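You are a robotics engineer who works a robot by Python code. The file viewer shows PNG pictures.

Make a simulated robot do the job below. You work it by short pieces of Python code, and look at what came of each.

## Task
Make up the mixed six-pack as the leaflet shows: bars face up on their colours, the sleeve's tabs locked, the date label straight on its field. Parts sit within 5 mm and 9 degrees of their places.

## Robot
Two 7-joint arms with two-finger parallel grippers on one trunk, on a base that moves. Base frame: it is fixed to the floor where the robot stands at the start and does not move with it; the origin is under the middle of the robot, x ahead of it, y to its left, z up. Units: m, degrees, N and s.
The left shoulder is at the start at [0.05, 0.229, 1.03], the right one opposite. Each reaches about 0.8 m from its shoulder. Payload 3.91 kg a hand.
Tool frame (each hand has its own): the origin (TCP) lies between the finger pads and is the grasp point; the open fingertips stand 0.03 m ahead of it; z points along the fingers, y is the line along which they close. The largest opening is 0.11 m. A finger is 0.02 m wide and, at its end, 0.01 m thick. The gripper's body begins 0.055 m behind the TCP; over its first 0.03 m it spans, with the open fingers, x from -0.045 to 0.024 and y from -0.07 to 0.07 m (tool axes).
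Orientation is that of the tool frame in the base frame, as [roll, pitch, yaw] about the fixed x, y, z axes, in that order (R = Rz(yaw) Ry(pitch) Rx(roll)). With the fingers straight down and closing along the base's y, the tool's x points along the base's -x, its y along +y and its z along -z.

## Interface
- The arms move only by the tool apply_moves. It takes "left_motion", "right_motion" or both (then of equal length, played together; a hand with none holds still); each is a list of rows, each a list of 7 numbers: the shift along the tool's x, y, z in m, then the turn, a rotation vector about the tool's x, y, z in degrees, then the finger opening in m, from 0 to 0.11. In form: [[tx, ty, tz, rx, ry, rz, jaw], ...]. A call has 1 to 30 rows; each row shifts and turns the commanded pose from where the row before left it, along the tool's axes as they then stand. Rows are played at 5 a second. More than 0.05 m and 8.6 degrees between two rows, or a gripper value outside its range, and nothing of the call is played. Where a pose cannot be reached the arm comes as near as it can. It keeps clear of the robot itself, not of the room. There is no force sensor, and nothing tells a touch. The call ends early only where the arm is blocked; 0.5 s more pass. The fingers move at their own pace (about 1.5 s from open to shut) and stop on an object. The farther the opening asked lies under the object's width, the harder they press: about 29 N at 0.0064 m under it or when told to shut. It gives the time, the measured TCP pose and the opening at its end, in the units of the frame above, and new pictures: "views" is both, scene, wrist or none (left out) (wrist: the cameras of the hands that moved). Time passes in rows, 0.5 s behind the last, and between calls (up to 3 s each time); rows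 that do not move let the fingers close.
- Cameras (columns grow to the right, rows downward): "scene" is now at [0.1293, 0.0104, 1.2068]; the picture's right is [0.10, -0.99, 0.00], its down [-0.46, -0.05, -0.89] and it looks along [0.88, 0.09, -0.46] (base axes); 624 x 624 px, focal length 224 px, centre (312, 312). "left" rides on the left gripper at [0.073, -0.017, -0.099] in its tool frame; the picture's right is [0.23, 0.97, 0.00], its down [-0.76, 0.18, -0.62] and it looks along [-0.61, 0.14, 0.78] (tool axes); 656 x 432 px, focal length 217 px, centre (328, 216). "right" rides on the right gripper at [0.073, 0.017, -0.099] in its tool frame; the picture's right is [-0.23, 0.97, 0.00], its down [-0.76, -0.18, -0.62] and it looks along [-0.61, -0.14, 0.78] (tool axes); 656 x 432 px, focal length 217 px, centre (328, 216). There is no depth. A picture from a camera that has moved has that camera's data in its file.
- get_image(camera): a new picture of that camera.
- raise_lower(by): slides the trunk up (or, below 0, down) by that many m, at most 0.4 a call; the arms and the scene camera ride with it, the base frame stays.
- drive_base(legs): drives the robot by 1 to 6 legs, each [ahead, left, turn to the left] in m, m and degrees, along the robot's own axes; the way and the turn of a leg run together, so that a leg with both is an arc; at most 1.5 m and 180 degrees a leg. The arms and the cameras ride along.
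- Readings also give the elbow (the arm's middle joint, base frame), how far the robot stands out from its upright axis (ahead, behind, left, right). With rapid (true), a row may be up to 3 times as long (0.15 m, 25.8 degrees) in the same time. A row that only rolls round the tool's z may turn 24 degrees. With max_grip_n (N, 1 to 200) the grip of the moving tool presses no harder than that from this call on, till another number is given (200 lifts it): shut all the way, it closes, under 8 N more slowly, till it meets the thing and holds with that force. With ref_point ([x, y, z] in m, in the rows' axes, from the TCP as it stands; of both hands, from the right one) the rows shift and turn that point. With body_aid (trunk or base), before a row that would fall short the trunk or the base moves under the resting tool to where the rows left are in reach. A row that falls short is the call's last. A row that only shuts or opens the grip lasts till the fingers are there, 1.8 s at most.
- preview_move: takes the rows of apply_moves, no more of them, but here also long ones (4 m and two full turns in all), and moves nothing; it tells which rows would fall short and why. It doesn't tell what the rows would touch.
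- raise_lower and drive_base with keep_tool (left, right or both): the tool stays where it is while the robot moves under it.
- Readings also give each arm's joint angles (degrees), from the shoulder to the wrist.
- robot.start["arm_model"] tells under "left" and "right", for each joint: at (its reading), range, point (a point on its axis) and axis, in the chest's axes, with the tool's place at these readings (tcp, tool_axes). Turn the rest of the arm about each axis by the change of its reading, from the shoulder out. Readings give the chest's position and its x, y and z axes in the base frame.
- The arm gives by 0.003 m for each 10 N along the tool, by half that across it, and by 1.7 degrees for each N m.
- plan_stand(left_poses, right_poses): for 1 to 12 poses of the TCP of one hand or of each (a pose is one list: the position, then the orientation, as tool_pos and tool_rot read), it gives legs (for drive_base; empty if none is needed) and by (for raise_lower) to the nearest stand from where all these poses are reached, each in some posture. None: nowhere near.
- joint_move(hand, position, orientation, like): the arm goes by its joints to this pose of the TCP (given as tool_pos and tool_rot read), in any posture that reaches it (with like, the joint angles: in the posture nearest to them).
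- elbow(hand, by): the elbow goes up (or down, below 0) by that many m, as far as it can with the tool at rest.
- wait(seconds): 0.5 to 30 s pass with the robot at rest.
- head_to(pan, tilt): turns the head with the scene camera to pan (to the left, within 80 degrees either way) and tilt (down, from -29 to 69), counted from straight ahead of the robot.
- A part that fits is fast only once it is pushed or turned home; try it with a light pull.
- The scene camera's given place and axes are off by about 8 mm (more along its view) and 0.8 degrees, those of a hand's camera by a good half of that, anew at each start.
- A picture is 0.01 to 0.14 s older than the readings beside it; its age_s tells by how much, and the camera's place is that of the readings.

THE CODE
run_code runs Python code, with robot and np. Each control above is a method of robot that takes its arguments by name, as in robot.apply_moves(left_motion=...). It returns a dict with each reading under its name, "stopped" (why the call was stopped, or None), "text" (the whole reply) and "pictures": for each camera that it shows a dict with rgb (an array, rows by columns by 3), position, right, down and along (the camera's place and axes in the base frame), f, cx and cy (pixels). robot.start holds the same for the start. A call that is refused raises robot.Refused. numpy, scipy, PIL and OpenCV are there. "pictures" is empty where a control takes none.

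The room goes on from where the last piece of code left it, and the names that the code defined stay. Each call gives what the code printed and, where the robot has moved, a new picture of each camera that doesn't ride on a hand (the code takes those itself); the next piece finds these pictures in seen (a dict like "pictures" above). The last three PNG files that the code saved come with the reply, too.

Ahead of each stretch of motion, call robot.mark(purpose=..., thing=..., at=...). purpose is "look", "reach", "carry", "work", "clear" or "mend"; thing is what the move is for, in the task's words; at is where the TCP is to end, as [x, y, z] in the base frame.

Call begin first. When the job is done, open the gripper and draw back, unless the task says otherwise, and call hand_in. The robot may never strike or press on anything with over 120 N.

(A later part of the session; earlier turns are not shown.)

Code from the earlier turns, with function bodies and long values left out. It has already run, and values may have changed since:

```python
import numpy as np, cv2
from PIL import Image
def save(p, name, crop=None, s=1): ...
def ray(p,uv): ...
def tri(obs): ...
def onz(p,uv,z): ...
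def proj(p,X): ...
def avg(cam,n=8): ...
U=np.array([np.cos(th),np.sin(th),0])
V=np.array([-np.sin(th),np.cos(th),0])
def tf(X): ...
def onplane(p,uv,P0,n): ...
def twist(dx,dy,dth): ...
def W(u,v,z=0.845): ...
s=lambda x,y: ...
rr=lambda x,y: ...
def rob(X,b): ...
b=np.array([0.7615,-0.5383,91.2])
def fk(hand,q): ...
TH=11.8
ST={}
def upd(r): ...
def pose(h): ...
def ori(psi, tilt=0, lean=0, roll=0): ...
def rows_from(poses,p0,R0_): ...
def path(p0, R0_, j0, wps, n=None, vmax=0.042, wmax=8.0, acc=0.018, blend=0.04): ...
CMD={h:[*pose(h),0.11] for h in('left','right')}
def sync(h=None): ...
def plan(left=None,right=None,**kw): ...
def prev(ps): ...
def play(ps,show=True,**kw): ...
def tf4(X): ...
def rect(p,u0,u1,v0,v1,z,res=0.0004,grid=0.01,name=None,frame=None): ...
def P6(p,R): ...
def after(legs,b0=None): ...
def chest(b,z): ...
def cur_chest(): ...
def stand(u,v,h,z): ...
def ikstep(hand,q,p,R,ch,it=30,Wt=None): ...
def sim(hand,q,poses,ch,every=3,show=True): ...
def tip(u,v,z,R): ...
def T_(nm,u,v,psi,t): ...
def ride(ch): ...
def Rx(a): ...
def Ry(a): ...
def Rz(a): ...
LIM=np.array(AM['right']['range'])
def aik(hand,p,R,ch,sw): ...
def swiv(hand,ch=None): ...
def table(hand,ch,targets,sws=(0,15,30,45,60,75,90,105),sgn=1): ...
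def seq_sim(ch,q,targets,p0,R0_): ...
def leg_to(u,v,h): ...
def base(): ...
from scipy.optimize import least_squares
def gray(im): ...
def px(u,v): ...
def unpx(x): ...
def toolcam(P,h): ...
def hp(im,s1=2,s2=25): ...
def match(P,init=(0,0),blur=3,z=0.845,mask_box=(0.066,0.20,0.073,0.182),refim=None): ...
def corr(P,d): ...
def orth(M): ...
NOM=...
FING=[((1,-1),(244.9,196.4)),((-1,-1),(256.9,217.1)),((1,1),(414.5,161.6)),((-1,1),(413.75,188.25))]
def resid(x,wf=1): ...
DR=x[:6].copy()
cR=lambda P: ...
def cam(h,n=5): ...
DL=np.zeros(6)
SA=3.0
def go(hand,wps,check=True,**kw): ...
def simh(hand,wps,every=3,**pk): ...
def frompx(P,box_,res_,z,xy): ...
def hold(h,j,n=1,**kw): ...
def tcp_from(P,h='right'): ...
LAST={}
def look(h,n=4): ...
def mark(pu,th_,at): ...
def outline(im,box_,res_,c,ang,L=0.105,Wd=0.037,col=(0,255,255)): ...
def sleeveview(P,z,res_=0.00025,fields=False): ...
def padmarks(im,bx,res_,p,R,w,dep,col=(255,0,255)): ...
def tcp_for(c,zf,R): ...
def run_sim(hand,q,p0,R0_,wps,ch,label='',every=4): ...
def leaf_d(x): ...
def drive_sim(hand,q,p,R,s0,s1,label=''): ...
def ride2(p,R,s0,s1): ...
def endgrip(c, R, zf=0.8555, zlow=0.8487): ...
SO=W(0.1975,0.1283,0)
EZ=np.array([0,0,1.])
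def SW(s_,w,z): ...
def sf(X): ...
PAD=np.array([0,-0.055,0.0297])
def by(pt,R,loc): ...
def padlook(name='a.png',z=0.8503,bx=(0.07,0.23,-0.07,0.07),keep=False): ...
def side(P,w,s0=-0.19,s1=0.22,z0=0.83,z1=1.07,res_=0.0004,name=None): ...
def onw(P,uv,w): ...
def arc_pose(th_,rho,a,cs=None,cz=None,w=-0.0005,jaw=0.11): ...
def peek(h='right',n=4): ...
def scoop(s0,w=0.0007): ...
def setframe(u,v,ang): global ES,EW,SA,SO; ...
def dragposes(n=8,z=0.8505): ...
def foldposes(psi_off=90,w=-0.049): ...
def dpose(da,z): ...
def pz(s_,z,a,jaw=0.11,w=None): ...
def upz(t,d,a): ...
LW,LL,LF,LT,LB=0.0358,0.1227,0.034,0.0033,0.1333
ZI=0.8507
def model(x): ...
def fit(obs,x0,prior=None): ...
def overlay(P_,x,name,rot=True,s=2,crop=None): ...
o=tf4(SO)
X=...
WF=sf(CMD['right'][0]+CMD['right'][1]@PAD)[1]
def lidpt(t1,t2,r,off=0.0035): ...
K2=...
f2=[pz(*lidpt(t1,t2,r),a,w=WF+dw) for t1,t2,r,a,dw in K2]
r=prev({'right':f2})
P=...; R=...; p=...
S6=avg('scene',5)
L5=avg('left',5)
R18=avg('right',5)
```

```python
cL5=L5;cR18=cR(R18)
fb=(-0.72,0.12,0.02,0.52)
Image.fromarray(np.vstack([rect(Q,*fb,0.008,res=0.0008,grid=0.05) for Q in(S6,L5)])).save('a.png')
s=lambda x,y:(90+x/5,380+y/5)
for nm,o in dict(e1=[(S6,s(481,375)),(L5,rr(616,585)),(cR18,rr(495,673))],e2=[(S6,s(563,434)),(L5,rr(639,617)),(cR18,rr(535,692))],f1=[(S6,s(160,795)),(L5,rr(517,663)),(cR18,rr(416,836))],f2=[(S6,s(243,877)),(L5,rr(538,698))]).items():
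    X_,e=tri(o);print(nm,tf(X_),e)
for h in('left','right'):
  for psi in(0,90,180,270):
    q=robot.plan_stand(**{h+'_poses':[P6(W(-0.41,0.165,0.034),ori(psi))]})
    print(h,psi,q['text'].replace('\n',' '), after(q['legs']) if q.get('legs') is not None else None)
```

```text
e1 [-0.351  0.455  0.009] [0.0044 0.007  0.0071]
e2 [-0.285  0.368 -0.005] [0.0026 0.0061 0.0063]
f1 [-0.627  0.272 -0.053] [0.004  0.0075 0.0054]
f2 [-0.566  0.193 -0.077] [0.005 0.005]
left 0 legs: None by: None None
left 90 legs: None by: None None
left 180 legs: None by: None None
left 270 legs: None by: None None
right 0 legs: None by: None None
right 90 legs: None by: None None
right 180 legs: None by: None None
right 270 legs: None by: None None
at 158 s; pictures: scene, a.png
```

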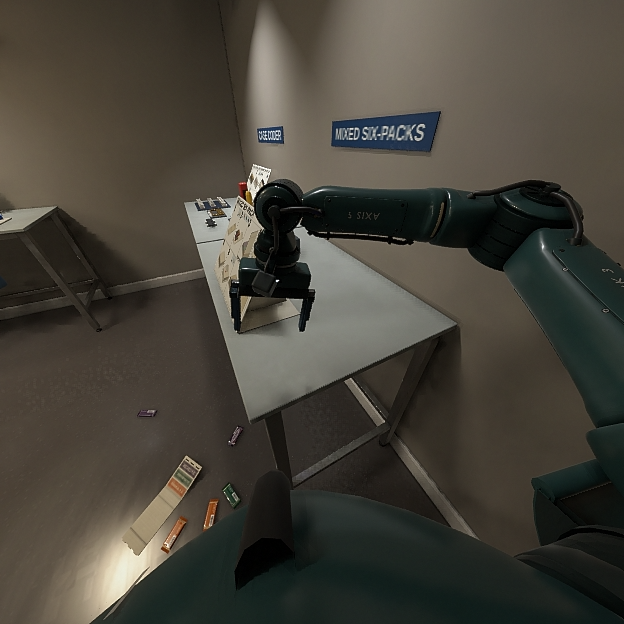

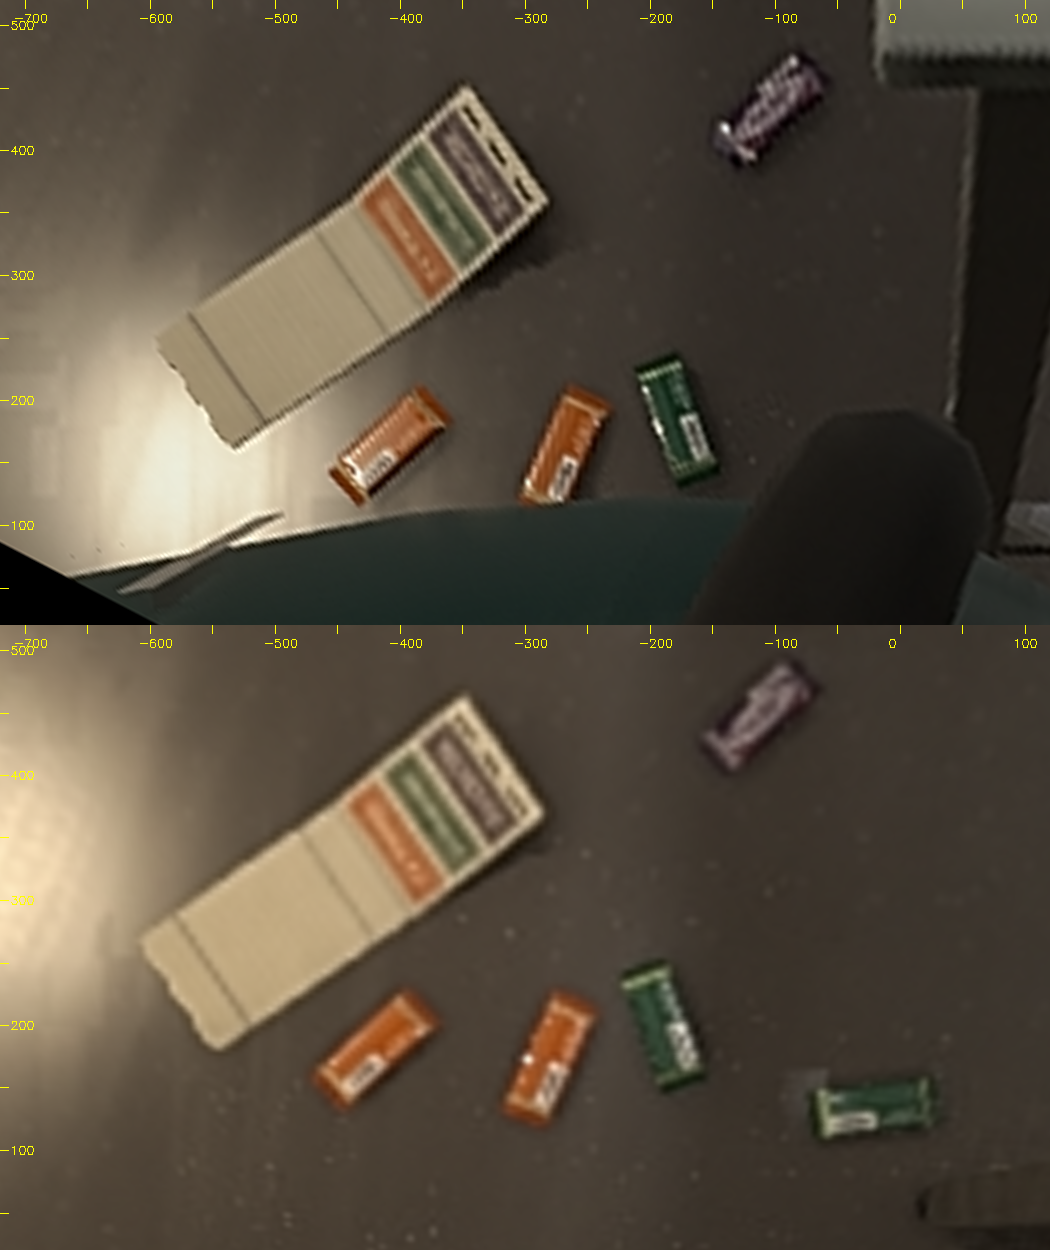

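```python
for z in(0.05,0.07,0.09,0.12,0.16,0.22,0.3):
  for h,psi,t in(('left',90,0),('left',270,0),('left',180,10)):
    q=robot.plan_stand(**{h+'_poses':[P6(W(-0.45,0.165,z),ori(psi,t))]})
    a=after(q['legs']) if q.get('legs') is not None else None
    print(z,h,psi,q['by'],a, rob(W(-0.45,0.165,z),np.r_[W(*a[0])[:2],a[1]+TH]) if a else None)
```

```text
0.05 left 90 None None None
0.05 left 270 None None None
0.05 left 180 None None None
0.07 left 90 -0.3 (array([-0.62 , -0.187]), -15.6) [0.069 0.385]
0.07 left 270 -0.3 (array([-0.311, -0.196]), 44.4) [0.153 0.355]
0.07 left 180 -0.3 (array([-0.311, -0.196]), 14.4) [-0.045  0.384]
0.09 left 90 -0.3 (array([-0.239, -0.216]), 59.4) [0.221 0.376]
0.09 left 270 -0.3 (array([-0.311, -0.196]), 44.4) [0.153 0.355]
0.09 left 180 -0.3 (array([-0.311, -0.196]), 44.4) [0.153 0.355]
0.12 left 90 -0.3 (array([-0.239, -0.216]), 59.4) [0.221 0.376]
0.12 left 270 -0.3 (array([-0.311, -0.196]), 44.4) [0.153 0.355]
0.12 left 180 -0.3 (array([-0.311, -0.196]), 44.4) [0.153 0.355]
0.16 left 90 -0.3 (array([-0.239, -0.216]), 59.4) [0.221 0.376]
0.16 left 270 -0.3 (array([-0.311, -0.196]), 44.4) [0.153 0.355]
0.16 left 180 -0.3 (array([-0.311, -0.196]), 44.4) [0.153 0.355]
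0.22 left 90 -0.3 (array([-0.239, -0.216]), 74.4) [0.31  0.306]
0.22 left 270 -0.3 (array([-0.239, -0.216]), 74.4) [0.31  0.306]
0.22 left 180 -0.3 (array([-0.239, -0.216]), 74.4) [0.31  0.306]
0.3 left 90 -0.3 (array([-0.167, -0.236]), 74.4) [0.31 0.38]
0.3 left 270 -0.3 (array([-0.167, -0.236]), 74.4) [0.31 0.38]
0.3 left 180 -0.3 (array([-0.187, -0.308]), 74.4) [0.385 0.381]
at 158 s; pictures: scene
```

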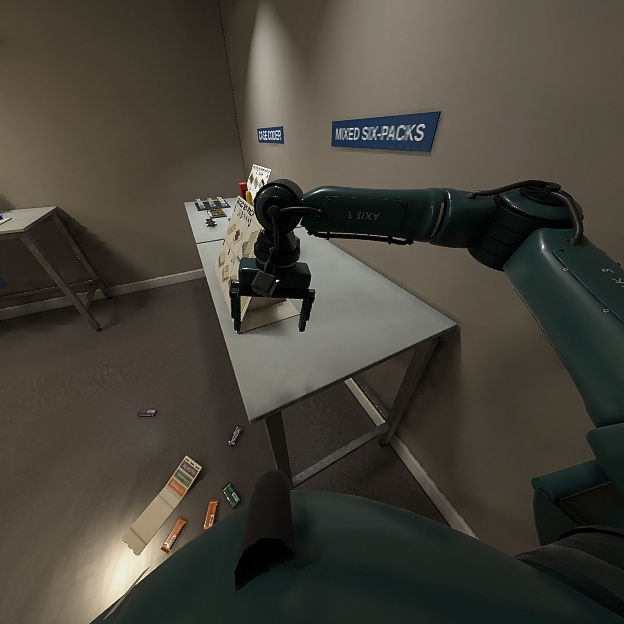

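```python
def RW(x,y,z):
    b=ST['robot x, y, heading'];a=np.radians(b[2]);return np.array([b[0]+np.cos(a)*x-np.sin(a)*y,b[1]+np.sin(a)*x+np.cos(a)*y,z])
def rori(psi,tilt=0,lean=0,roll=0): return ori(psi+base()[1],tilt,lean,roll)
def rb(X): return np.r_[rob(X,np.array(ST['robot x, y, heading'])),round(X[2],3)]
def jmove(h,p,R,like=None):
    kw=dict(hand=h,position=list(map(float,p)),orientation=P6(p,R)[3:])
    if like is not None: kw['like']=list(map(float,like))
    r=upd(robot.joint_move(**kw));sync(h);print(h,r['stopped'],rb(pose(h)[0]),ST[h+'_joint angles'],'elbow',rb(np.array(ST[h+'_elbow'])),'t',ST['clock']);return r
p=RW(0.10,0.42,0.43);R=rori(-90)
for sw_ in(-60,-30,0,30,60,90,120,150,180):
    for q,E,m in aik('left',p,R,cur_chest(),sw_): print(sw_,q.round(0),rb(E),round(m))
```

```text
0 [  20.   52. -115.   66.    0.  -12.   15.] [0.111 0.461 0.918] 32
30 [ -6.  52. -68.  66.  37. -18. -48.] [0.034 0.463 0.91 ] 60
30 [  -6.   52.  -68.   66. -143.   18.  132.] [0.034 0.463 0.91 ] 21
60 [-24.  42. -30.  66.  42. -29. -81.] [-0.032  0.428  0.89 ] 42
60 [ -24.   42.  -30.   66. -138.   29.   99.] [-0.032  0.428  0.89 ] 26
90 [ -29.   26.   -2.   66.   36.  -39. -104.] [-0.07   0.366  0.862] 37
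90 [ -29.   26.   -2.   66. -144.   39.   76.] [-0.07   0.366  0.862] 20
120 [ -26.   10.   23.   66.   26.  -48. -125.] [-0.068  0.293  0.834] 33
120 [ -26.   10.   23.   66. -154.   48.   55.] [-0.068  0.293  0.834] 10
150 [ -17.   -3.   48.   66.   13.  -54. -145.] [-0.029  0.23   0.814] 20
180 [  -3.  -10.   75.   66.   -0.  -55. -165.] [0.039 0.192 0.807] 7
at 158 s; pictures: none, as the robot has not moved
```

```python
print(ST.keys())
print(ST['text'] if 'text' in ST else '')
print(NOM, FING if np.size(FING)<50 else '', DR, DL, LIM)
```

```text
dict_keys(['stopped', 'clock', 'left_tool_pos', 'left_tool_rot', 'left_width', 'left_joint angles', 'left_elbow', 'right_tool_pos', 'right_tool_rot', 'right_width', 'right_joint angles', 'right_elbow', 'trunk travel left (down, up)', 'robot x, y, heading', 'stands out', 'chest position', 'chest axes', 'head pan, tilt', "right joints allow a turn about the tool's z of"])

{'right': {'position': array([ 0.073,  0.017, -0.099]), 'f': 217.4, 'cx': 328, 'cy': 216, 'right': array([-0.22820472,  0.97361005, -0.00246618]), 'down': array([-0.76111692, -0.17997684, -0.62314474]), 'along': array([-0.60714383, -0.14032752,  0.78210265])}, 'left': {'position': array([ 0.073, -0.017, -0.099]), 'f': 217.4, 'cx': 328, 'cy': 216}} [((1, -1), (244.9, 196.4)), ((-1, -1), (256.9, 217.1)), ((1, 1), (414.5, 161.6)), ((-1, 1), (413.75, 188.25))] [-0.00047313 -0.00720924  0.00347353 -0.01009171  0.00115583 -0.00305076] [0. 0. 0. 0. 0. 0.] [[ -66.  170.]
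 [ -23.  147.]
 [-147.  147.]
 [   2.  144.]
 [-164.  164.]
 [-115.  115.]
 [-172.  172.]]
at 158 s; pictures: none, as the robot has not moved
```

```python
Ps=avg('scene',4);Pl=avg('left',4);Pr=avg('right',4)
save(Ps,'s.png',s=1.6);save(Pl,'l.png',s=1.6);save(Pr,'r.png',s=1.6)
print(base())
```

```text
(array([-0.042, -0.349]), 74.4)
at 158 s; pictures: s.png, l.png, r.png
```

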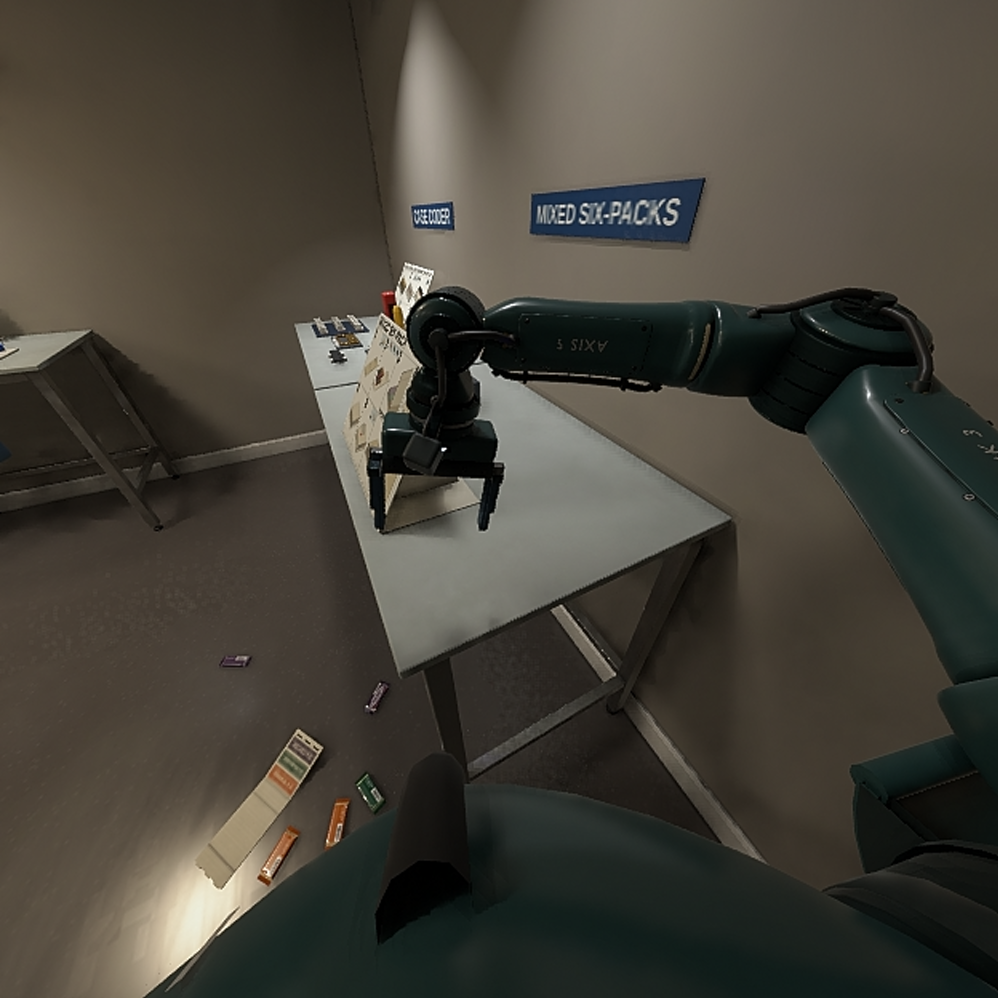

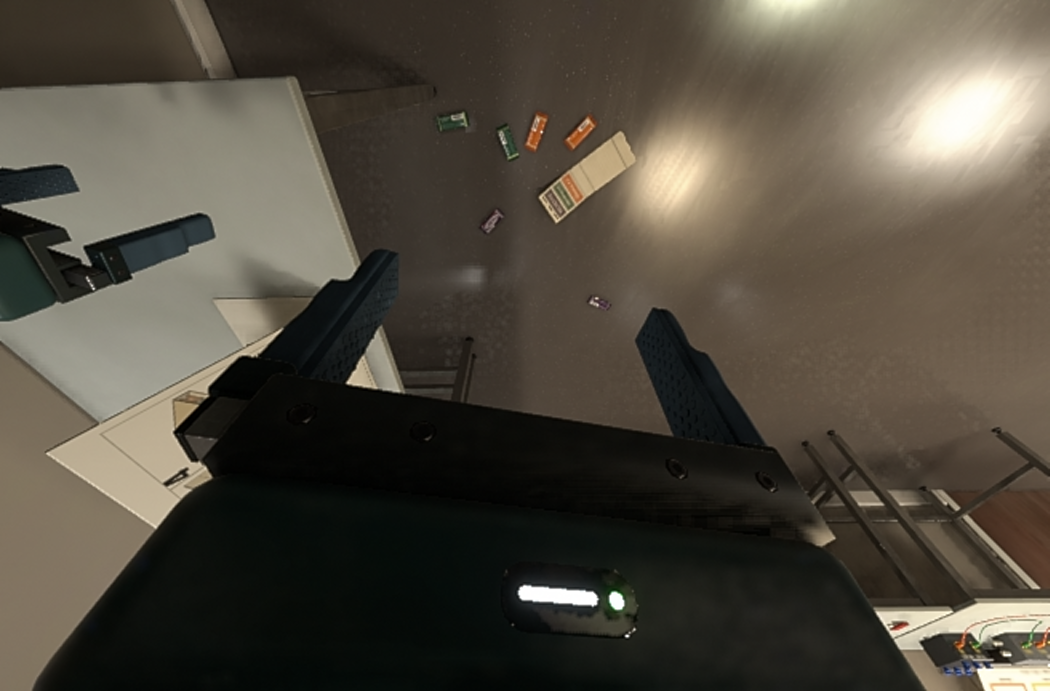

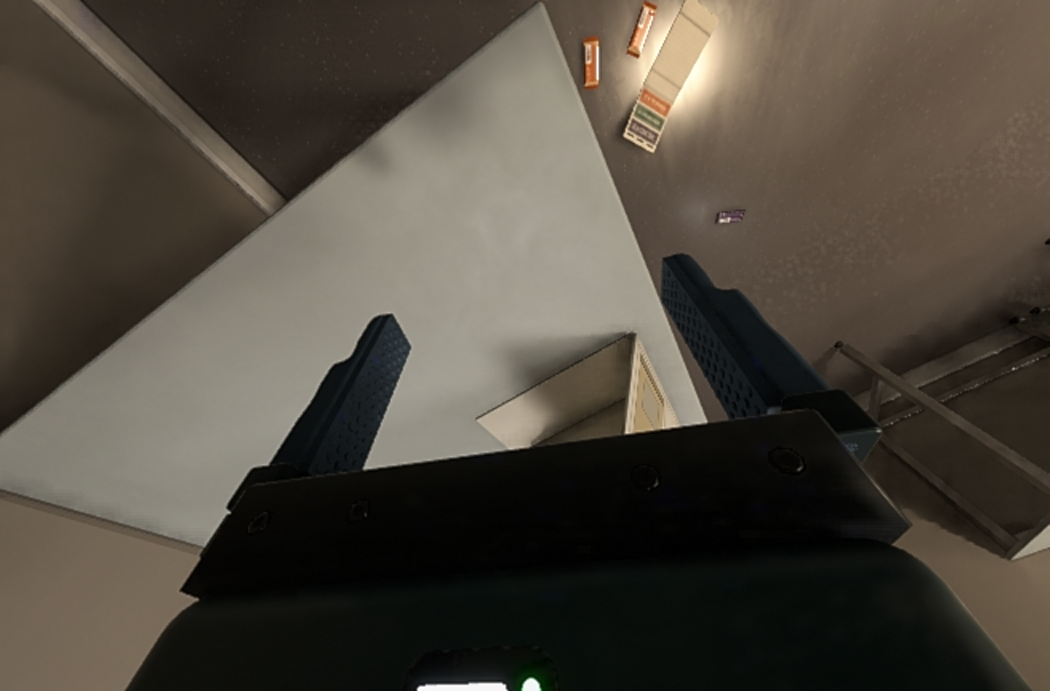

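```python
t_,M_=toolcam(Pl,'left');print(t_.round(4),M_.T.round(4))
NOM['left'].update(right=orth(M_)[:,0],down=orth(M_)[:,1],along=orth(M_)[:,2])
sync();CMD['left'][2]=0.11;CMD['right'][2]=0.11
L0=Pl;R0b=Pr;S0b=Ps
mark('look','floor round the fallen sleeve and bars',pose('right')[0])
r=upd(robot.head_to(pan=70,tilt=35))
S1b=avg('scene',4);save(S1b,'s.png',s=1.6)
im=rect(S1b,-2.2,0.7,-1.2,1.9,0.0,res=0.003,grid=0.1,name='map.png')
print(ST['head pan, tilt'],ST['clock'])
```

```text
[ 0.0732 -0.016  -0.0975] [[ 2.293e-01  9.733e-01  9.000e-04]
 [-7.609e-01  1.798e-01 -6.234e-01]
 [-6.070e-01  1.423e-01  7.819e-01]]
[70.0, 35.1] 160.0
at 160 s; pictures: scene, s.png, map.png
```

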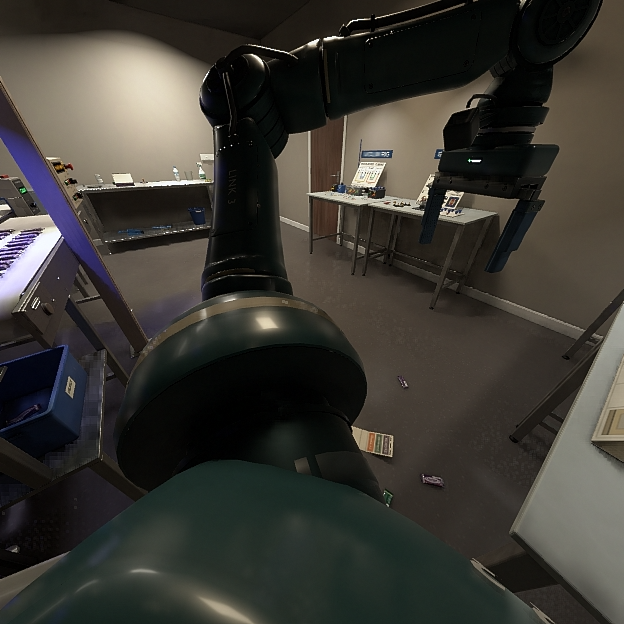

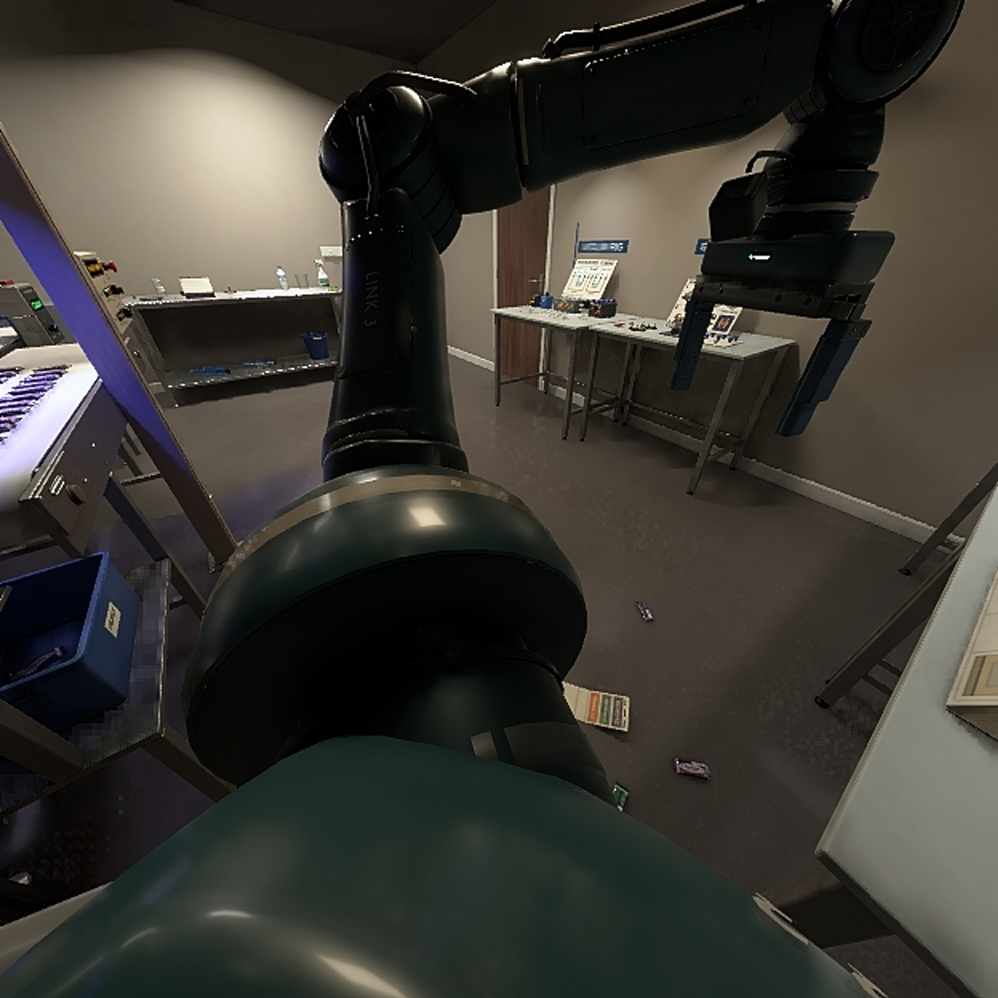

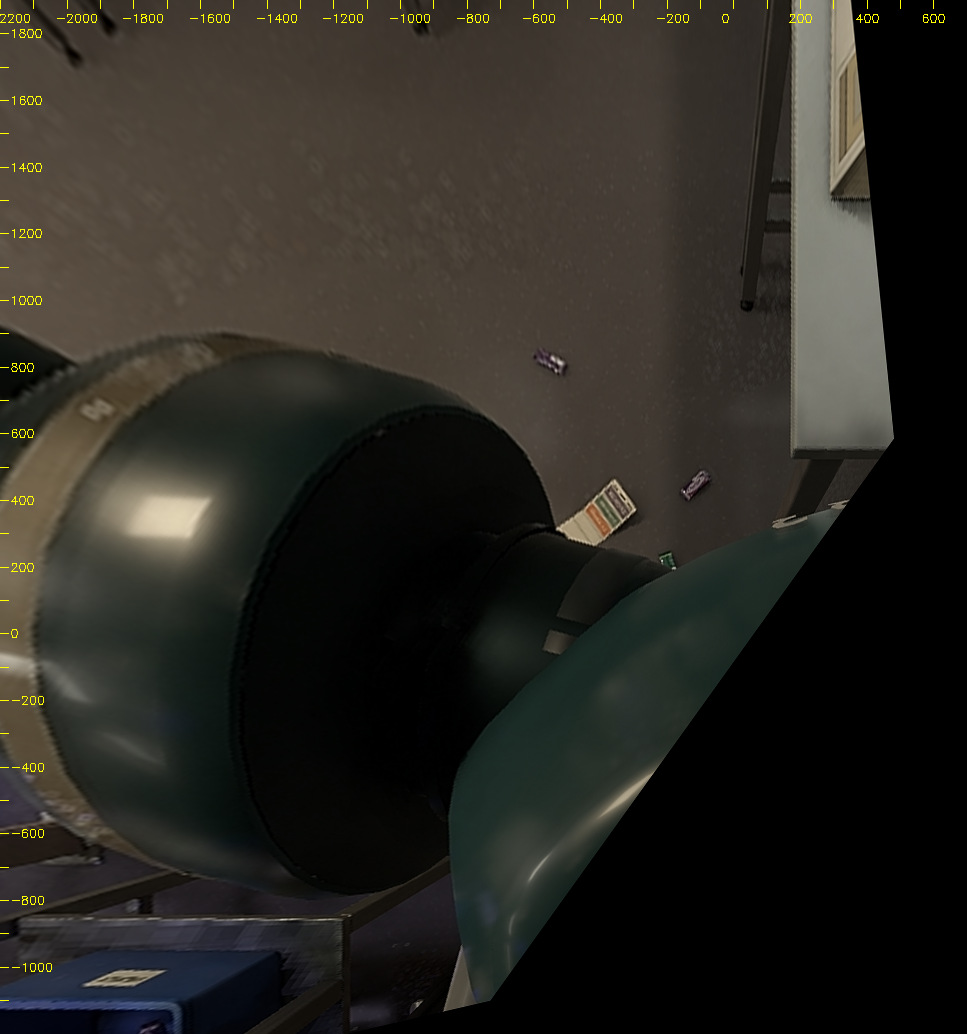

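```python
Mn=orth(np.array([[0.2288,0.9735,0.0017],[-0.761,0.180,-0.6233],[-0.607,0.1413,0.782]]).T)
NOM['left'].update(right=Mn[:,0],down=Mn[:,1],along=Mn[:,2])
p=RW(0.10,0.42,0.43);R=rori(-90)
mark('mend','fallen bars: hand down to the side for the floor',p)
jmove('left',p,R,like=[-24,42,-30,66,42,-29,-81])
L1=avg('left',6);save(L1,'l.png',s=1.6)
b=ST['robot x, y, heading'];a=np.radians(b[2])
fr=(np.array([b[0],b[1],0]),np.array([np.cos(a),np.sin(a),0]),np.array([-np.sin(a),np.cos(a),0]))
rect(L1,-0.4,0.7,-0.4,0.7,0.0,res=0.0012,grid=0.05,name='map.png',frame=fr)
print(ST['stands out'],ST['chest position'])
```

```text
Traceback (most recent call last):
  File "code88", line 5, in <module>
    jmove('left',p,R,like=[-24,42,-30,66,42,-29,-81])
    ~~~~~^^^^^^^^^^^^^^^^^^^^^^^^^^^^^^^^^^^^^^^^^^^^
  File "code82", line 9, in jmove
    r=upd(robot.joint_move(**kw));sync(h);print(h,r['stopped'],rb(pose(h)[0]),ST[h+'_joint angles'],'elbow',rb(np.array(ST[h+'_elbow'])),'t',ST['clock']);return r
          ~~~~~~~~~~~~~~~~^^^^^^
Refused: it found no way there; nothing moved
at 160 s; pictures: scene
```

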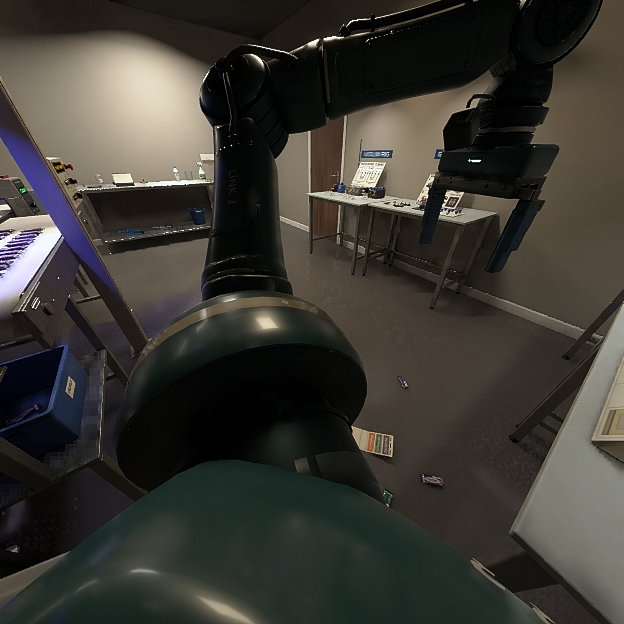

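```python
print(rb(pose('left')[0]))
def simr(hand,wps,every=4,q=None,ch=None,start=None,**pk):
    ps=path(*(start or CMD[hand]),wps,**pk);q=ST[hand+'_joint angles'] if q is None else q;ch=ch or cur_chest();me=0;mm=99
    for i,(p,R,_) in enumerate(ps):
        q0=np.array(q,float);q,e,pts=ikstep(hand,q,p,R,ch);me=max(me,e);mm=min(mm,(q-LIM[:,0]).min(),(LIM[:,1]-q).min())
        if every and(i%every==0 or i==len(ps)-1): print(i,(ch[1].T@(p-ch[0])).round(3),q.round(0),'e %.4f'%e,'elb',(ch[1].T@(pts[3]-ch[0])).round(2),'dq %.0f'%abs(q-q0).max())
    print('maxerr %.4f limmargin %.0f rows %d'%(me,mm,len(ps)));return q,ps
for psi in(-90,-60):
    wps=[(RW(0.28,0.42,0.80),rori(psi/2),0.11),(RW(0.10,0.42,0.43),rori(psi),0.11)]
    q,ps=simr('left',wps,blend=0.15)
wps=[(RW(0.28,0.42,0.80),rori(-45),0.11),(RW(0.10,0.42,0.43),rori(-90),0.11)]
ps=plan(left=wps,blend=0.15);prev(ps);
```

```text
[0.366 0.316 1.19 ]
0 [0.363 0.32  0.06 ] [-10. 129.  34. 103. 133. -97.  30.] e 0.0000 elb [0.1  0.46 0.2 ] dq 3
4 [ 0.33   0.359 -0.089] [ -7. 106.  20. 123. 110. -91.  18.] e 0.0000 elb [0.08 0.53 0.09] dq 7
8 [ 0.294  0.399 -0.246] [ -21.   65.   23.  128.   71. -104.  -10.] e 0.0000 elb [ 0.02  0.51 -0.12] dq 9
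12 [ 0.239  0.418 -0.399] [-40.  54.  16. 120.  51. -81. -40.] e 0.0000 elb [-0.05  0.48 -0.15] dq 6
16 [ 0.167  0.42  -0.548] [-40.  46.  -3. 100.  40. -56. -62.] e 0.0000 elb [-0.07  0.45 -0.18] dq 6
20 [ 0.105  0.42  -0.675] [-28.  38. -19.  69.  39. -34. -86.] e 0.0000 elb [-0.05  0.41 -0.23] dq 6
21 [ 0.101  0.42  -0.685] [-27.  37. -20.  66.  40. -32. -89.] e 0.0000 elb [-0.05  0.41 -0.23] dq 3
maxerr 0.0000 limmargin 9 rows 22
0 [0.363 0.32  0.06 ] [-10. 130.  33. 103. 133. -97.  30.] e 0.0000 elb [0.1  0.46 0.2 ] dq 3
4 [ 0.33   0.359 -0.089] [ -7. 106.  19. 123. 110. -91.  24.] e 0.0000 elb [0.08 0.52 0.09] dq 7
8 [ 0.294  0.399 -0.246] [ -20.   65.   22.  128.   71. -104.    2.] e 0.0000 elb [ 0.02  0.51 -0.12] dq 8
12 [ 0.239  0.418 -0.399] [-39.  52.  16. 120.  50. -83. -22.] e 0.0000 elb [-0.05  0.48 -0.16] dq 6
16 [ 0.167  0.42  -0.548] [-40.  44.  -0. 100.  39. -58. -41.] e 0.0000 elb [-0.08  0.44 -0.19] dq 6
20 [ 0.105  0.42  -0.675] [-29.  35. -14.  69.  39. -36. -61.] e 0.0000 elb [-0.06  0.4  -0.23] dq 6
21 [ 0.101  0.42  -0.685] [-28.  34. -15.  66.  39. -34. -63.] e 0.0000 elb [-0.05  0.4  -0.24] dq 3
maxerr 0.0000 limmargin 8 rows 22
every row is in reach
at 160 s; pictures: scene
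```

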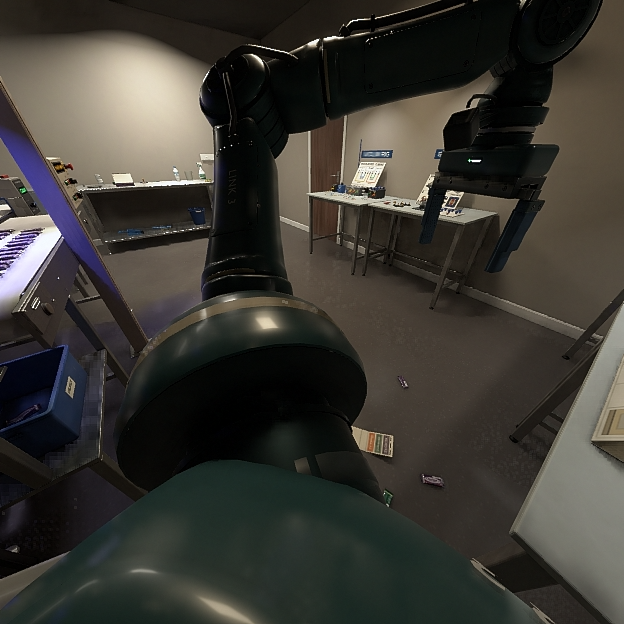

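```python
print(rb(pose('right')[0]))
p0,R0_=pose('right')
wr=[(RW(0.32,-0.28,1.03),rori(-50),0.11),(RW(0.22,-0.42,0.80),rori(-115),0.11),(RW(0.16,-0.38,0.46),rori(-184),0.11)]
q,ps=simr('right',wr,blend=0.1,every=2)
q=ST['right_joint angles']
for p,R,_ in ps[::2]:
    q,e,pts=ikstep('right',q,p,R,cur_chest());print(tf(p),'elb',tf(pts[3]),'wrist',tf(pts[5]))
prev(plan(left=wps,right=wr,blend=0.1));
```

```text
[ 0.447 -0.007  1.018]
0 [ 0.442 -0.019 -0.095] [ 105.   23.  -93.   96.  -73.   83. -102.] e 0.0000 elb [ 0.33 -0.33  0.08] dq 3
2 [ 0.411 -0.085 -0.093] [108.  35. -94. 109. -73.  84. -91.] e 0.0000 elb [ 0.3  -0.39  0.08] dq 7
4 [ 0.377 -0.159 -0.09 ] [112.  49. -96. 119. -72.  88. -81.] e 0.0000 elb [ 0.25 -0.45  0.08] dq 7
6 [ 0.344 -0.23  -0.091] [115.  63. -97. 127. -72.  93. -74.] e 0.0000 elb [ 0.2  -0.5   0.07] dq 7
8 [ 0.315 -0.286 -0.113] [ 116.   76. -100.  133.  -76.   97.  -67.] e 0.0000 elb [ 0.14 -0.52  0.04] dq 7
10 [ 0.289 -0.325 -0.159] [ 112.   88. -105.  137.  -84.   94.  -60.] e 0.0000 elb [ 0.08 -0.54  0.01] dq 6
12 [ 0.265 -0.359 -0.214] [ 106.   99. -111.  139.  -95.   89.  -53.] e 0.0000 elb [ 0.02 -0.54 -0.01] dq 5
14 [ 0.242 -0.391 -0.269] [ 100.  106. -118.  137. -105.   80.  -46.] e 0.0000 elb [-0.02 -0.53 -0.02] dq 5
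16 [ 0.222 -0.409 -0.331] [  97.  107. -129.  132. -114.   68.  -33.] e 0.0000 elb [-0.03 -0.53 -0.02] dq 7
18 [ 0.206 -0.41  -0.402] [  96.   99. -144.  124. -124.   52.  -10.] e 0.0000 elb [ 0.01 -0.54 -0.02] dq 13
20 [ 0.193 -0.401 -0.479] [  77.   80. -146.  114. -139.   34.   31.] e 0.0000 elb [ 0.11 -0.53 -0.03] dq 22
22 [ 0.179 -0.392 -0.555] [  55.   67. -135.  101. -153.   27.   65.] e 0.0000 elb [ 0.15 -0.51 -0.09] dq 15
24 [ 0.167 -0.384 -0.625] [  38.   57. -124.   85. -158.   22.   85.] e 0.0000 elb [ 0.15 -0.48 -0.15] dq 8
26 [ 0.161 -0.38  -0.655] [  32.   53. -120.   77. -158.   20.   91.] e 0.0000 elb [ 0.15 -0.46 -0.18] dq 3
maxerr 0.0000 limmargin 0 rows 27
[0.094 0.071 1.019] elb [ 0.366 -0.118  1.192] wrist [0.124 0.06  1.207]
[0.15  0.023 1.022] elb [ 0.414 -0.164  1.197] wrist [0.172 0.013 1.211]
[ 0.212 -0.029  1.025] elb [ 0.458 -0.226  1.195] wrist [ 0.225 -0.037  1.214]
[ 0.271 -0.08   1.024] elb [ 0.487 -0.295  1.18 ] wrist [ 0.276 -0.084  1.214]
[ 0.317 -0.124  1.002] elb [ 0.499 -0.36   1.152] wrist [ 0.317 -0.124  1.192]
[ 0.348 -0.159  0.956] elb [ 0.496 -0.419  1.121] wrist [ 0.348 -0.159  1.146]
[ 0.374 -0.191  0.901] elb [ 0.482 -0.471  1.1  ] wrist [ 0.374 -0.191  1.091]
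[ 0.398 -0.222  0.846] elb [ 0.464 -0.51   1.093] wrist [ 0.398 -0.222  1.036]
[ 0.41  -0.246  0.783] elb [ 0.46  -0.518  1.094] wrist [ 0.41  -0.246  0.973]
[ 0.407 -0.262  0.712] elb [ 0.477 -0.482  1.095] wrist [ 0.407 -0.262  0.902]
[ 0.395 -0.272  0.636] elb [ 0.499 -0.386  1.084] wrist [ 0.395 -0.273  0.826]
[ 0.383 -0.283  0.56 ] elb [ 0.487 -0.339  1.026] wrist [ 0.383 -0.283  0.75 ]
[ 0.371 -0.293  0.49 ] elb [ 0.461 -0.33   0.965] wrist [ 0.371 -0.293  0.68 ]
[ 0.367 -0.297  0.46 ] elb [ 0.444 -0.331  0.938] wrist [ 0.367 -0.297  0.65 ]
every row is in reach
at 160 s; pictures: scene
```

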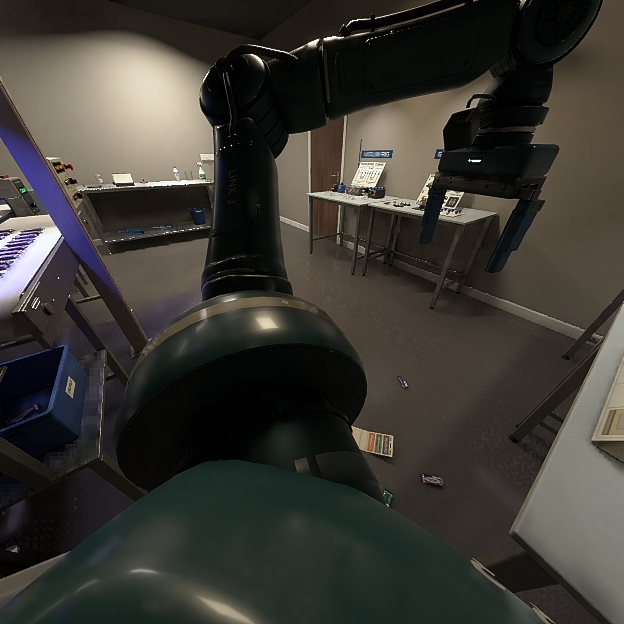

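```python
mark('mend','fallen bars: hand down to the side for the floor',RW(0.10,0.42,0.43))
play(plan(left=wps,blend=0.15))
L1=look('left',6);save(L1,'l.png',s=1.6)
def rframe():
    b=ST['robot x, y, heading'];a=np.radians(b[2])
    return (np.array([b[0],b[1],0]),np.array([np.cos(a),np.sin(a),0]),np.array([-np.sin(a),np.cos(a),0]))
rect(L1,-0.4,0.7,-0.4,0.7,0.0,res=0.0012,grid=0.05,name='map.png',frame=rframe())
print(ST['stands out'],ST['chest position'])
```

```text
left at [-0.4197 -0.1394  0.4306] err mm [0.4 0.  0.6] deg 0.22 w 0.1098 elbow [-0.455 -0.281  0.882] [-26.4, 38.4, -22.8, 66.5, 40.4, -31.3, -86.1] t 164.8
[0.494, 0.295, 0.521, 0.377] [0.5812, -0.4801, 1.1145]
at 165 s; pictures: scene, l.png, map.png
```

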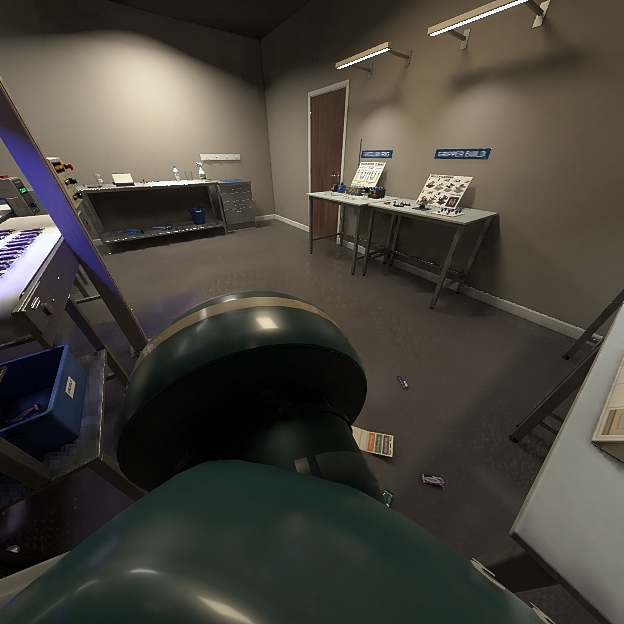

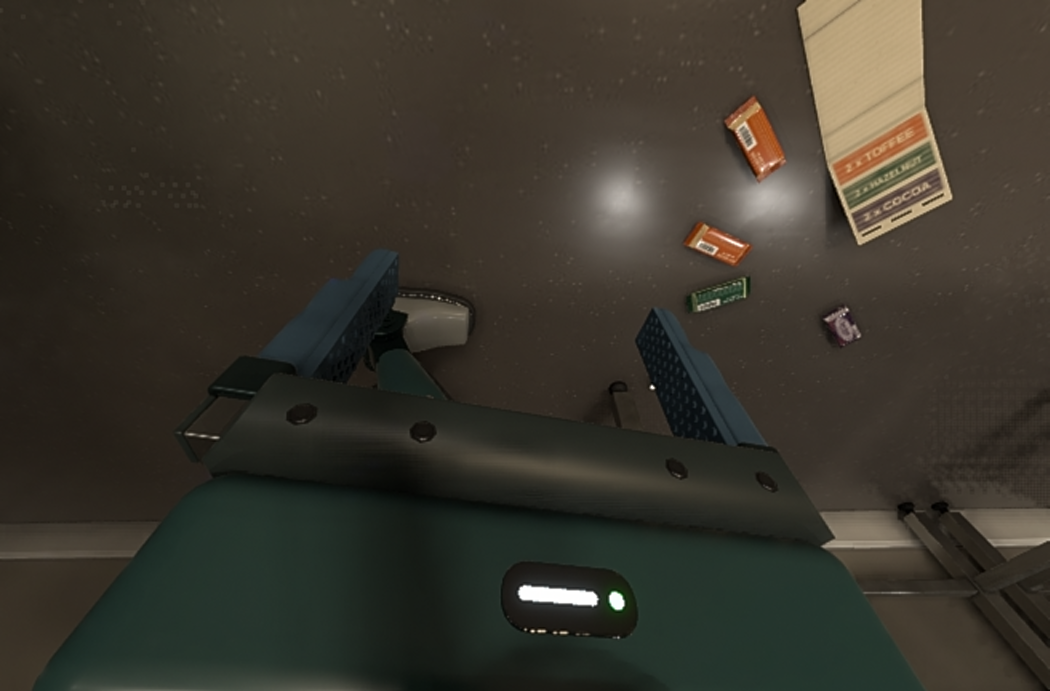

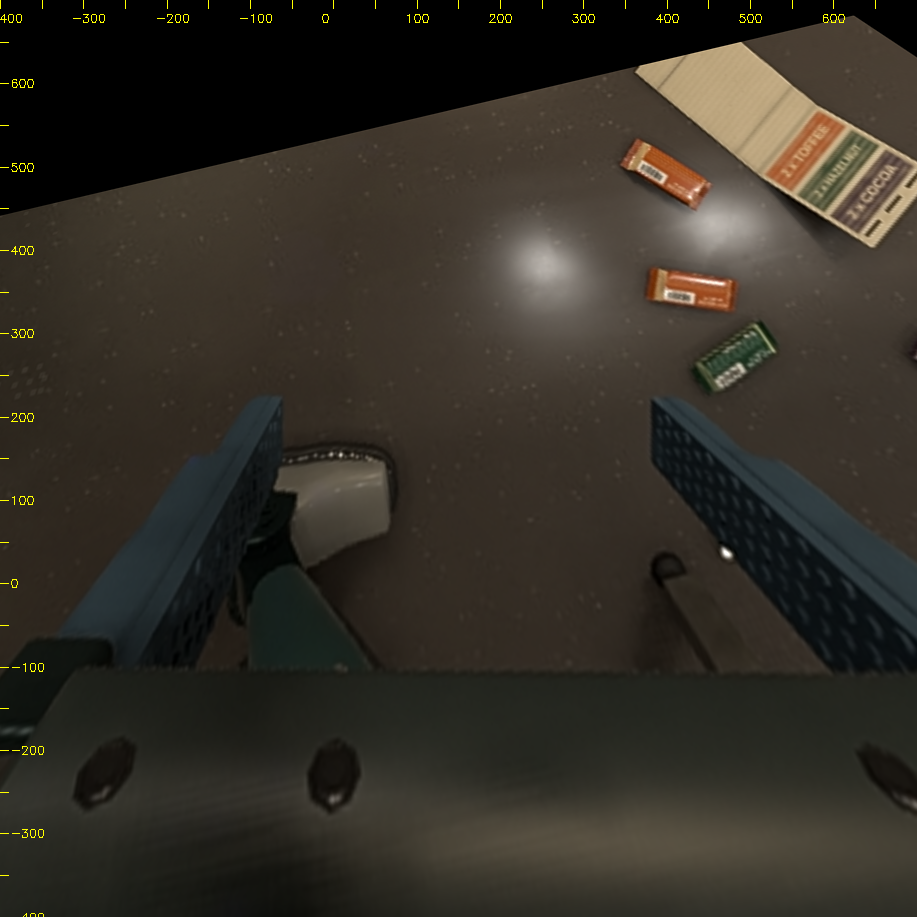

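```python
LPICS={'L0':L0,'L1':LAST['left']}
ch=cur_chest();q0=np.array(ST['right_joint angles'])
def jdev(hand,q0,q1):
    P=np.array([fk(hand,q0+(q1-q0)*t)[0] for t in np.linspace(0,1,30)]);a,b=P[0],P[-1];d=(b-a)/np.linalg.norm(b-a)
    t=np.clip((P-a)@d,0,np.linalg.norm(b-a));return np.linalg.norm(P-a-t[:,None]*d,axis=1).max().round(3),round(min(a[2],b[2])-P[:,2].min(),3)
for z in(0.47,0.55):
  for sw in(60,90,120,150):
    for q,El,m in aik('right',RW(0.16,-0.38,z),rori(-180),ch,sw):
        print(z,sw,q.round(0),rb(El),round(m),jdev('right',q0,q))
im=rect(L1,-0.7,0.05,0.0,0.6,0.008,res=0.0008,grid=0.05,name='map.png')
```

```text
0.47 60 [  -9.   53.  -55.   80.   36.  -35. -142.] [ 0.029 -0.467  0.916] 30 (np.float64(0.2), np.float64(0.0))
0.47 60 [  -9.   53.  -55.   80. -144.   35.   38.] [ 0.029 -0.467  0.916] 20 (np.float64(0.173), np.float64(0.0))
0.47 90 [ -25.   38.  -19.   80.   32.  -46. -167.] [-0.04  -0.414  0.882] 5 (np.float64(0.228), np.float64(0.0))
0.47 90 [ -25.   38.  -19.   80. -148.   46.   13.] [-0.04  -0.414  0.882] 16 (np.float64(0.182), np.float64(0.0))
0.47 120 [-28.  19.   5.  80.  24. -55. 170.] [-0.071 -0.332  0.847] 2 (np.float64(0.258), np.float64(0.0))
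0.47 120 [ -28.   19.    5.   80. -156.   55.  -10.] [-0.071 -0.332  0.847] 8 (np.float64(0.197), np.float64(0.0))
0.47 150 [-22.   1.  28.  80.  13. -61. 148.] [-0.053 -0.243  0.821] 24 (np.float64(0.296), np.float64(0.0))
0.55 60 [ -21.   64.  -42.  101.   35.  -43. -138.] [ 0.01  -0.501  0.971] 34 (np.float64(0.171), np.float64(0.0))
0.55 60 [ -21.   64.  -42.  101. -145.   43.   42.] [ 0.01  -0.501  0.971] 19 (np.float64(0.149), np.float64(0.0))
0.55 60 [ 159.  116.  138.  101.   35.  -43. -138.] [ 0.01  -0.501  0.971] 9 (np.float64(0.928), np.float64(0.009))
0.55 60 [ 159.  116.  138.  101. -145.   43.   42.] [ 0.01  -0.501  0.971] 9 (np.float64(0.938), np.float64(0.006))
0.55 90 [ -37.   43.   -9.  101.   33.  -56. -163.] [-0.073 -0.439  0.921] 9 (np.float64(0.199), np.float64(0.0))
0.55 90 [ -37.   43.   -9.  101. -147.   56.   17.] [-0.073 -0.439  0.921] 17 (np.float64(0.156), np.float64(0.0))
0.55 120 [ -37.   21.   11.  101. -155.   68.   -7.] [-0.108 -0.341  0.871] 9 (np.float64(0.165), np.float64(0.0))
0.55 150 [-29.  -1.  29. 101.  13. -75. 150.] [-0.085 -0.234  0.834] 22 (np.float64(0.262), np.float64(0.0))
at 165 s; pictures: map.png
```

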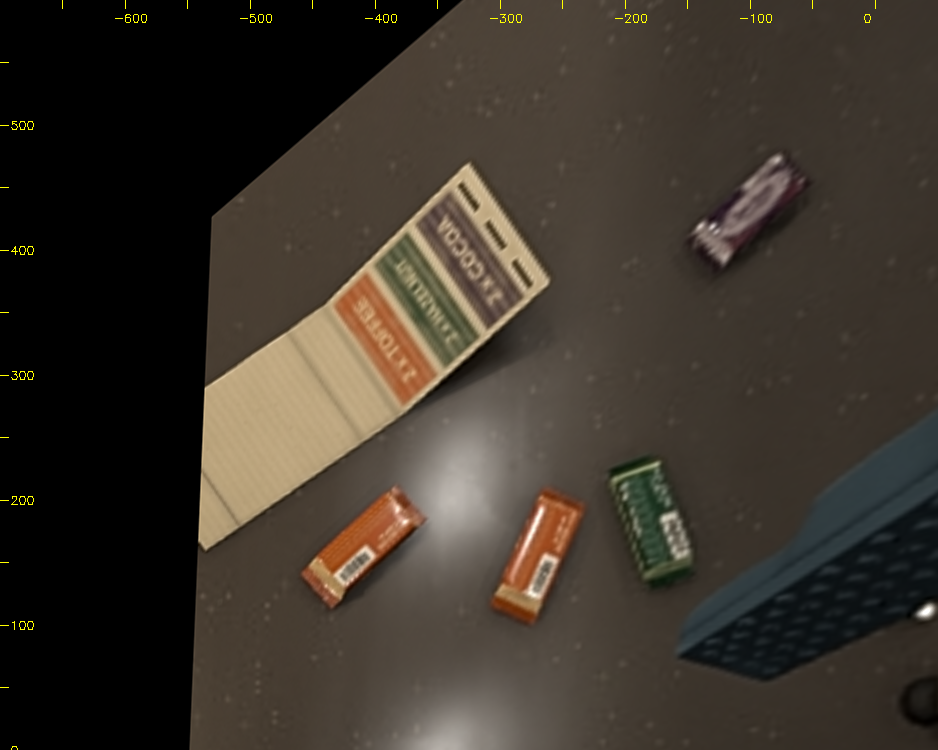

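```python
def legs_via(pts):
    b=np.array(ST['robot x, y, heading'],float);out=[]
    for u,v,h in pts:
        g=W(u,v);d=rob(g,b);dh=(h+TH-b[2]+180)%360-180;out.append([round(float(x),4) for x in twist(d[0],d[1],dh)]);b=np.array([g[0],g[1],b[2]+dh])
    return out
def trace(legs,n=6):
    x,y,h=ST['robot x, y, heading']
    for a,l,t in legs:
        for k in range(n):
            for _ in range(10):
                hh=np.radians(h+t/n/20);x+=(np.cos(hh)*a-np.sin(hh)*l)/n/10;y+=(np.sin(hh)*a+np.cos(hh)*l)/n/10;h+=t/n/10
            print(tf([x,y,0])[:2],round(h-TH),end=' | ')
        print()
def drive(pts,**kw):
    lg=legs_via(pts);r=upd(robot.drive_base(legs=lg,**kw));sync();print(r['stopped'],base(),'t',ST['clock'],ST['stands out'])
    if r['stopped'] or 'short' in r['text']: print(r['text'])
    return r
route=[(-0.88,-0.05,75),(-0.78,0.50,-15)]
trace(legs_via(route))
mark('mend','fallen cocoa bar and sleeve: walk round to them',W(-0.54,0.81,0.43))
r=drive(route)
L2=look('left',6);LPICS['L2']=LAST['left'];save(L2,'l.png',s=1.6)
rect(L2,-0.9,-0.2,0.3,1.0,0.008,res=0.0008,grid=0.05,name='map.png');
```

```text
[-0.182 -0.298] 75 | [-0.321 -0.248] 75 | [-0.461 -0.198] 75 | [-0.601 -0.149] 75 | [-0.74 -0.1 ] 75 | [-0.88 -0.05] 75 | 
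[-0.927  0.041] 60 | [-0.949  0.142] 45 | [-0.944  0.245] 30 | [-0.913  0.343] 15 | [-0.857  0.43 ] 0 | [-0.78   0.499] -15 | 
None (array([-0.78 ,  0.492]), -15.5) t 177.2 [0.493, 0.295, 0.521, 0.377]
clock: 177.2
left_tool_pos: [-0.1851, 0.6047, 0.4297]
left_tool_rot: [179.9, -0.2, 86.4]
left_width: 0.1098
left_joint angles: [-26.4, 38.4, -22.8, 66.6, 40.4, -31.4, -86.0]
left_elbow: [-0.3286, 0.6119, 0.8844]
right_tool_pos: [0.1342, 0.1557, 1.0167]
right_tool_rot: [169.8, 0.1, 173.7]
right_width: 0.1099
right_joint angles: [104.7, 20.7, -92.3, 93.1, -73.4, 82.4, -105.3]
right_elbow: [0.0009, -0.1516, 1.1866]
trunk travel left (down, up): [-0.334, 0.169]
robot x, y, heading: [-0.3118, 0.1927, -3.7]
stands out: [0.493, 0.295, 0.521, 0.377]
chest position: [-0.3124, 0.1919, 1.1144]
chest axes: [[0.9979, -0.0649, 0.0001], [0.0649, 0.9979, 0.0002], [-0.0001, -0.0002, 1.0]]
head pan, tilt: [70.0, 35.1]
cut short: leg 2
at 177 s; pictures: scene, l.png, map.png
```

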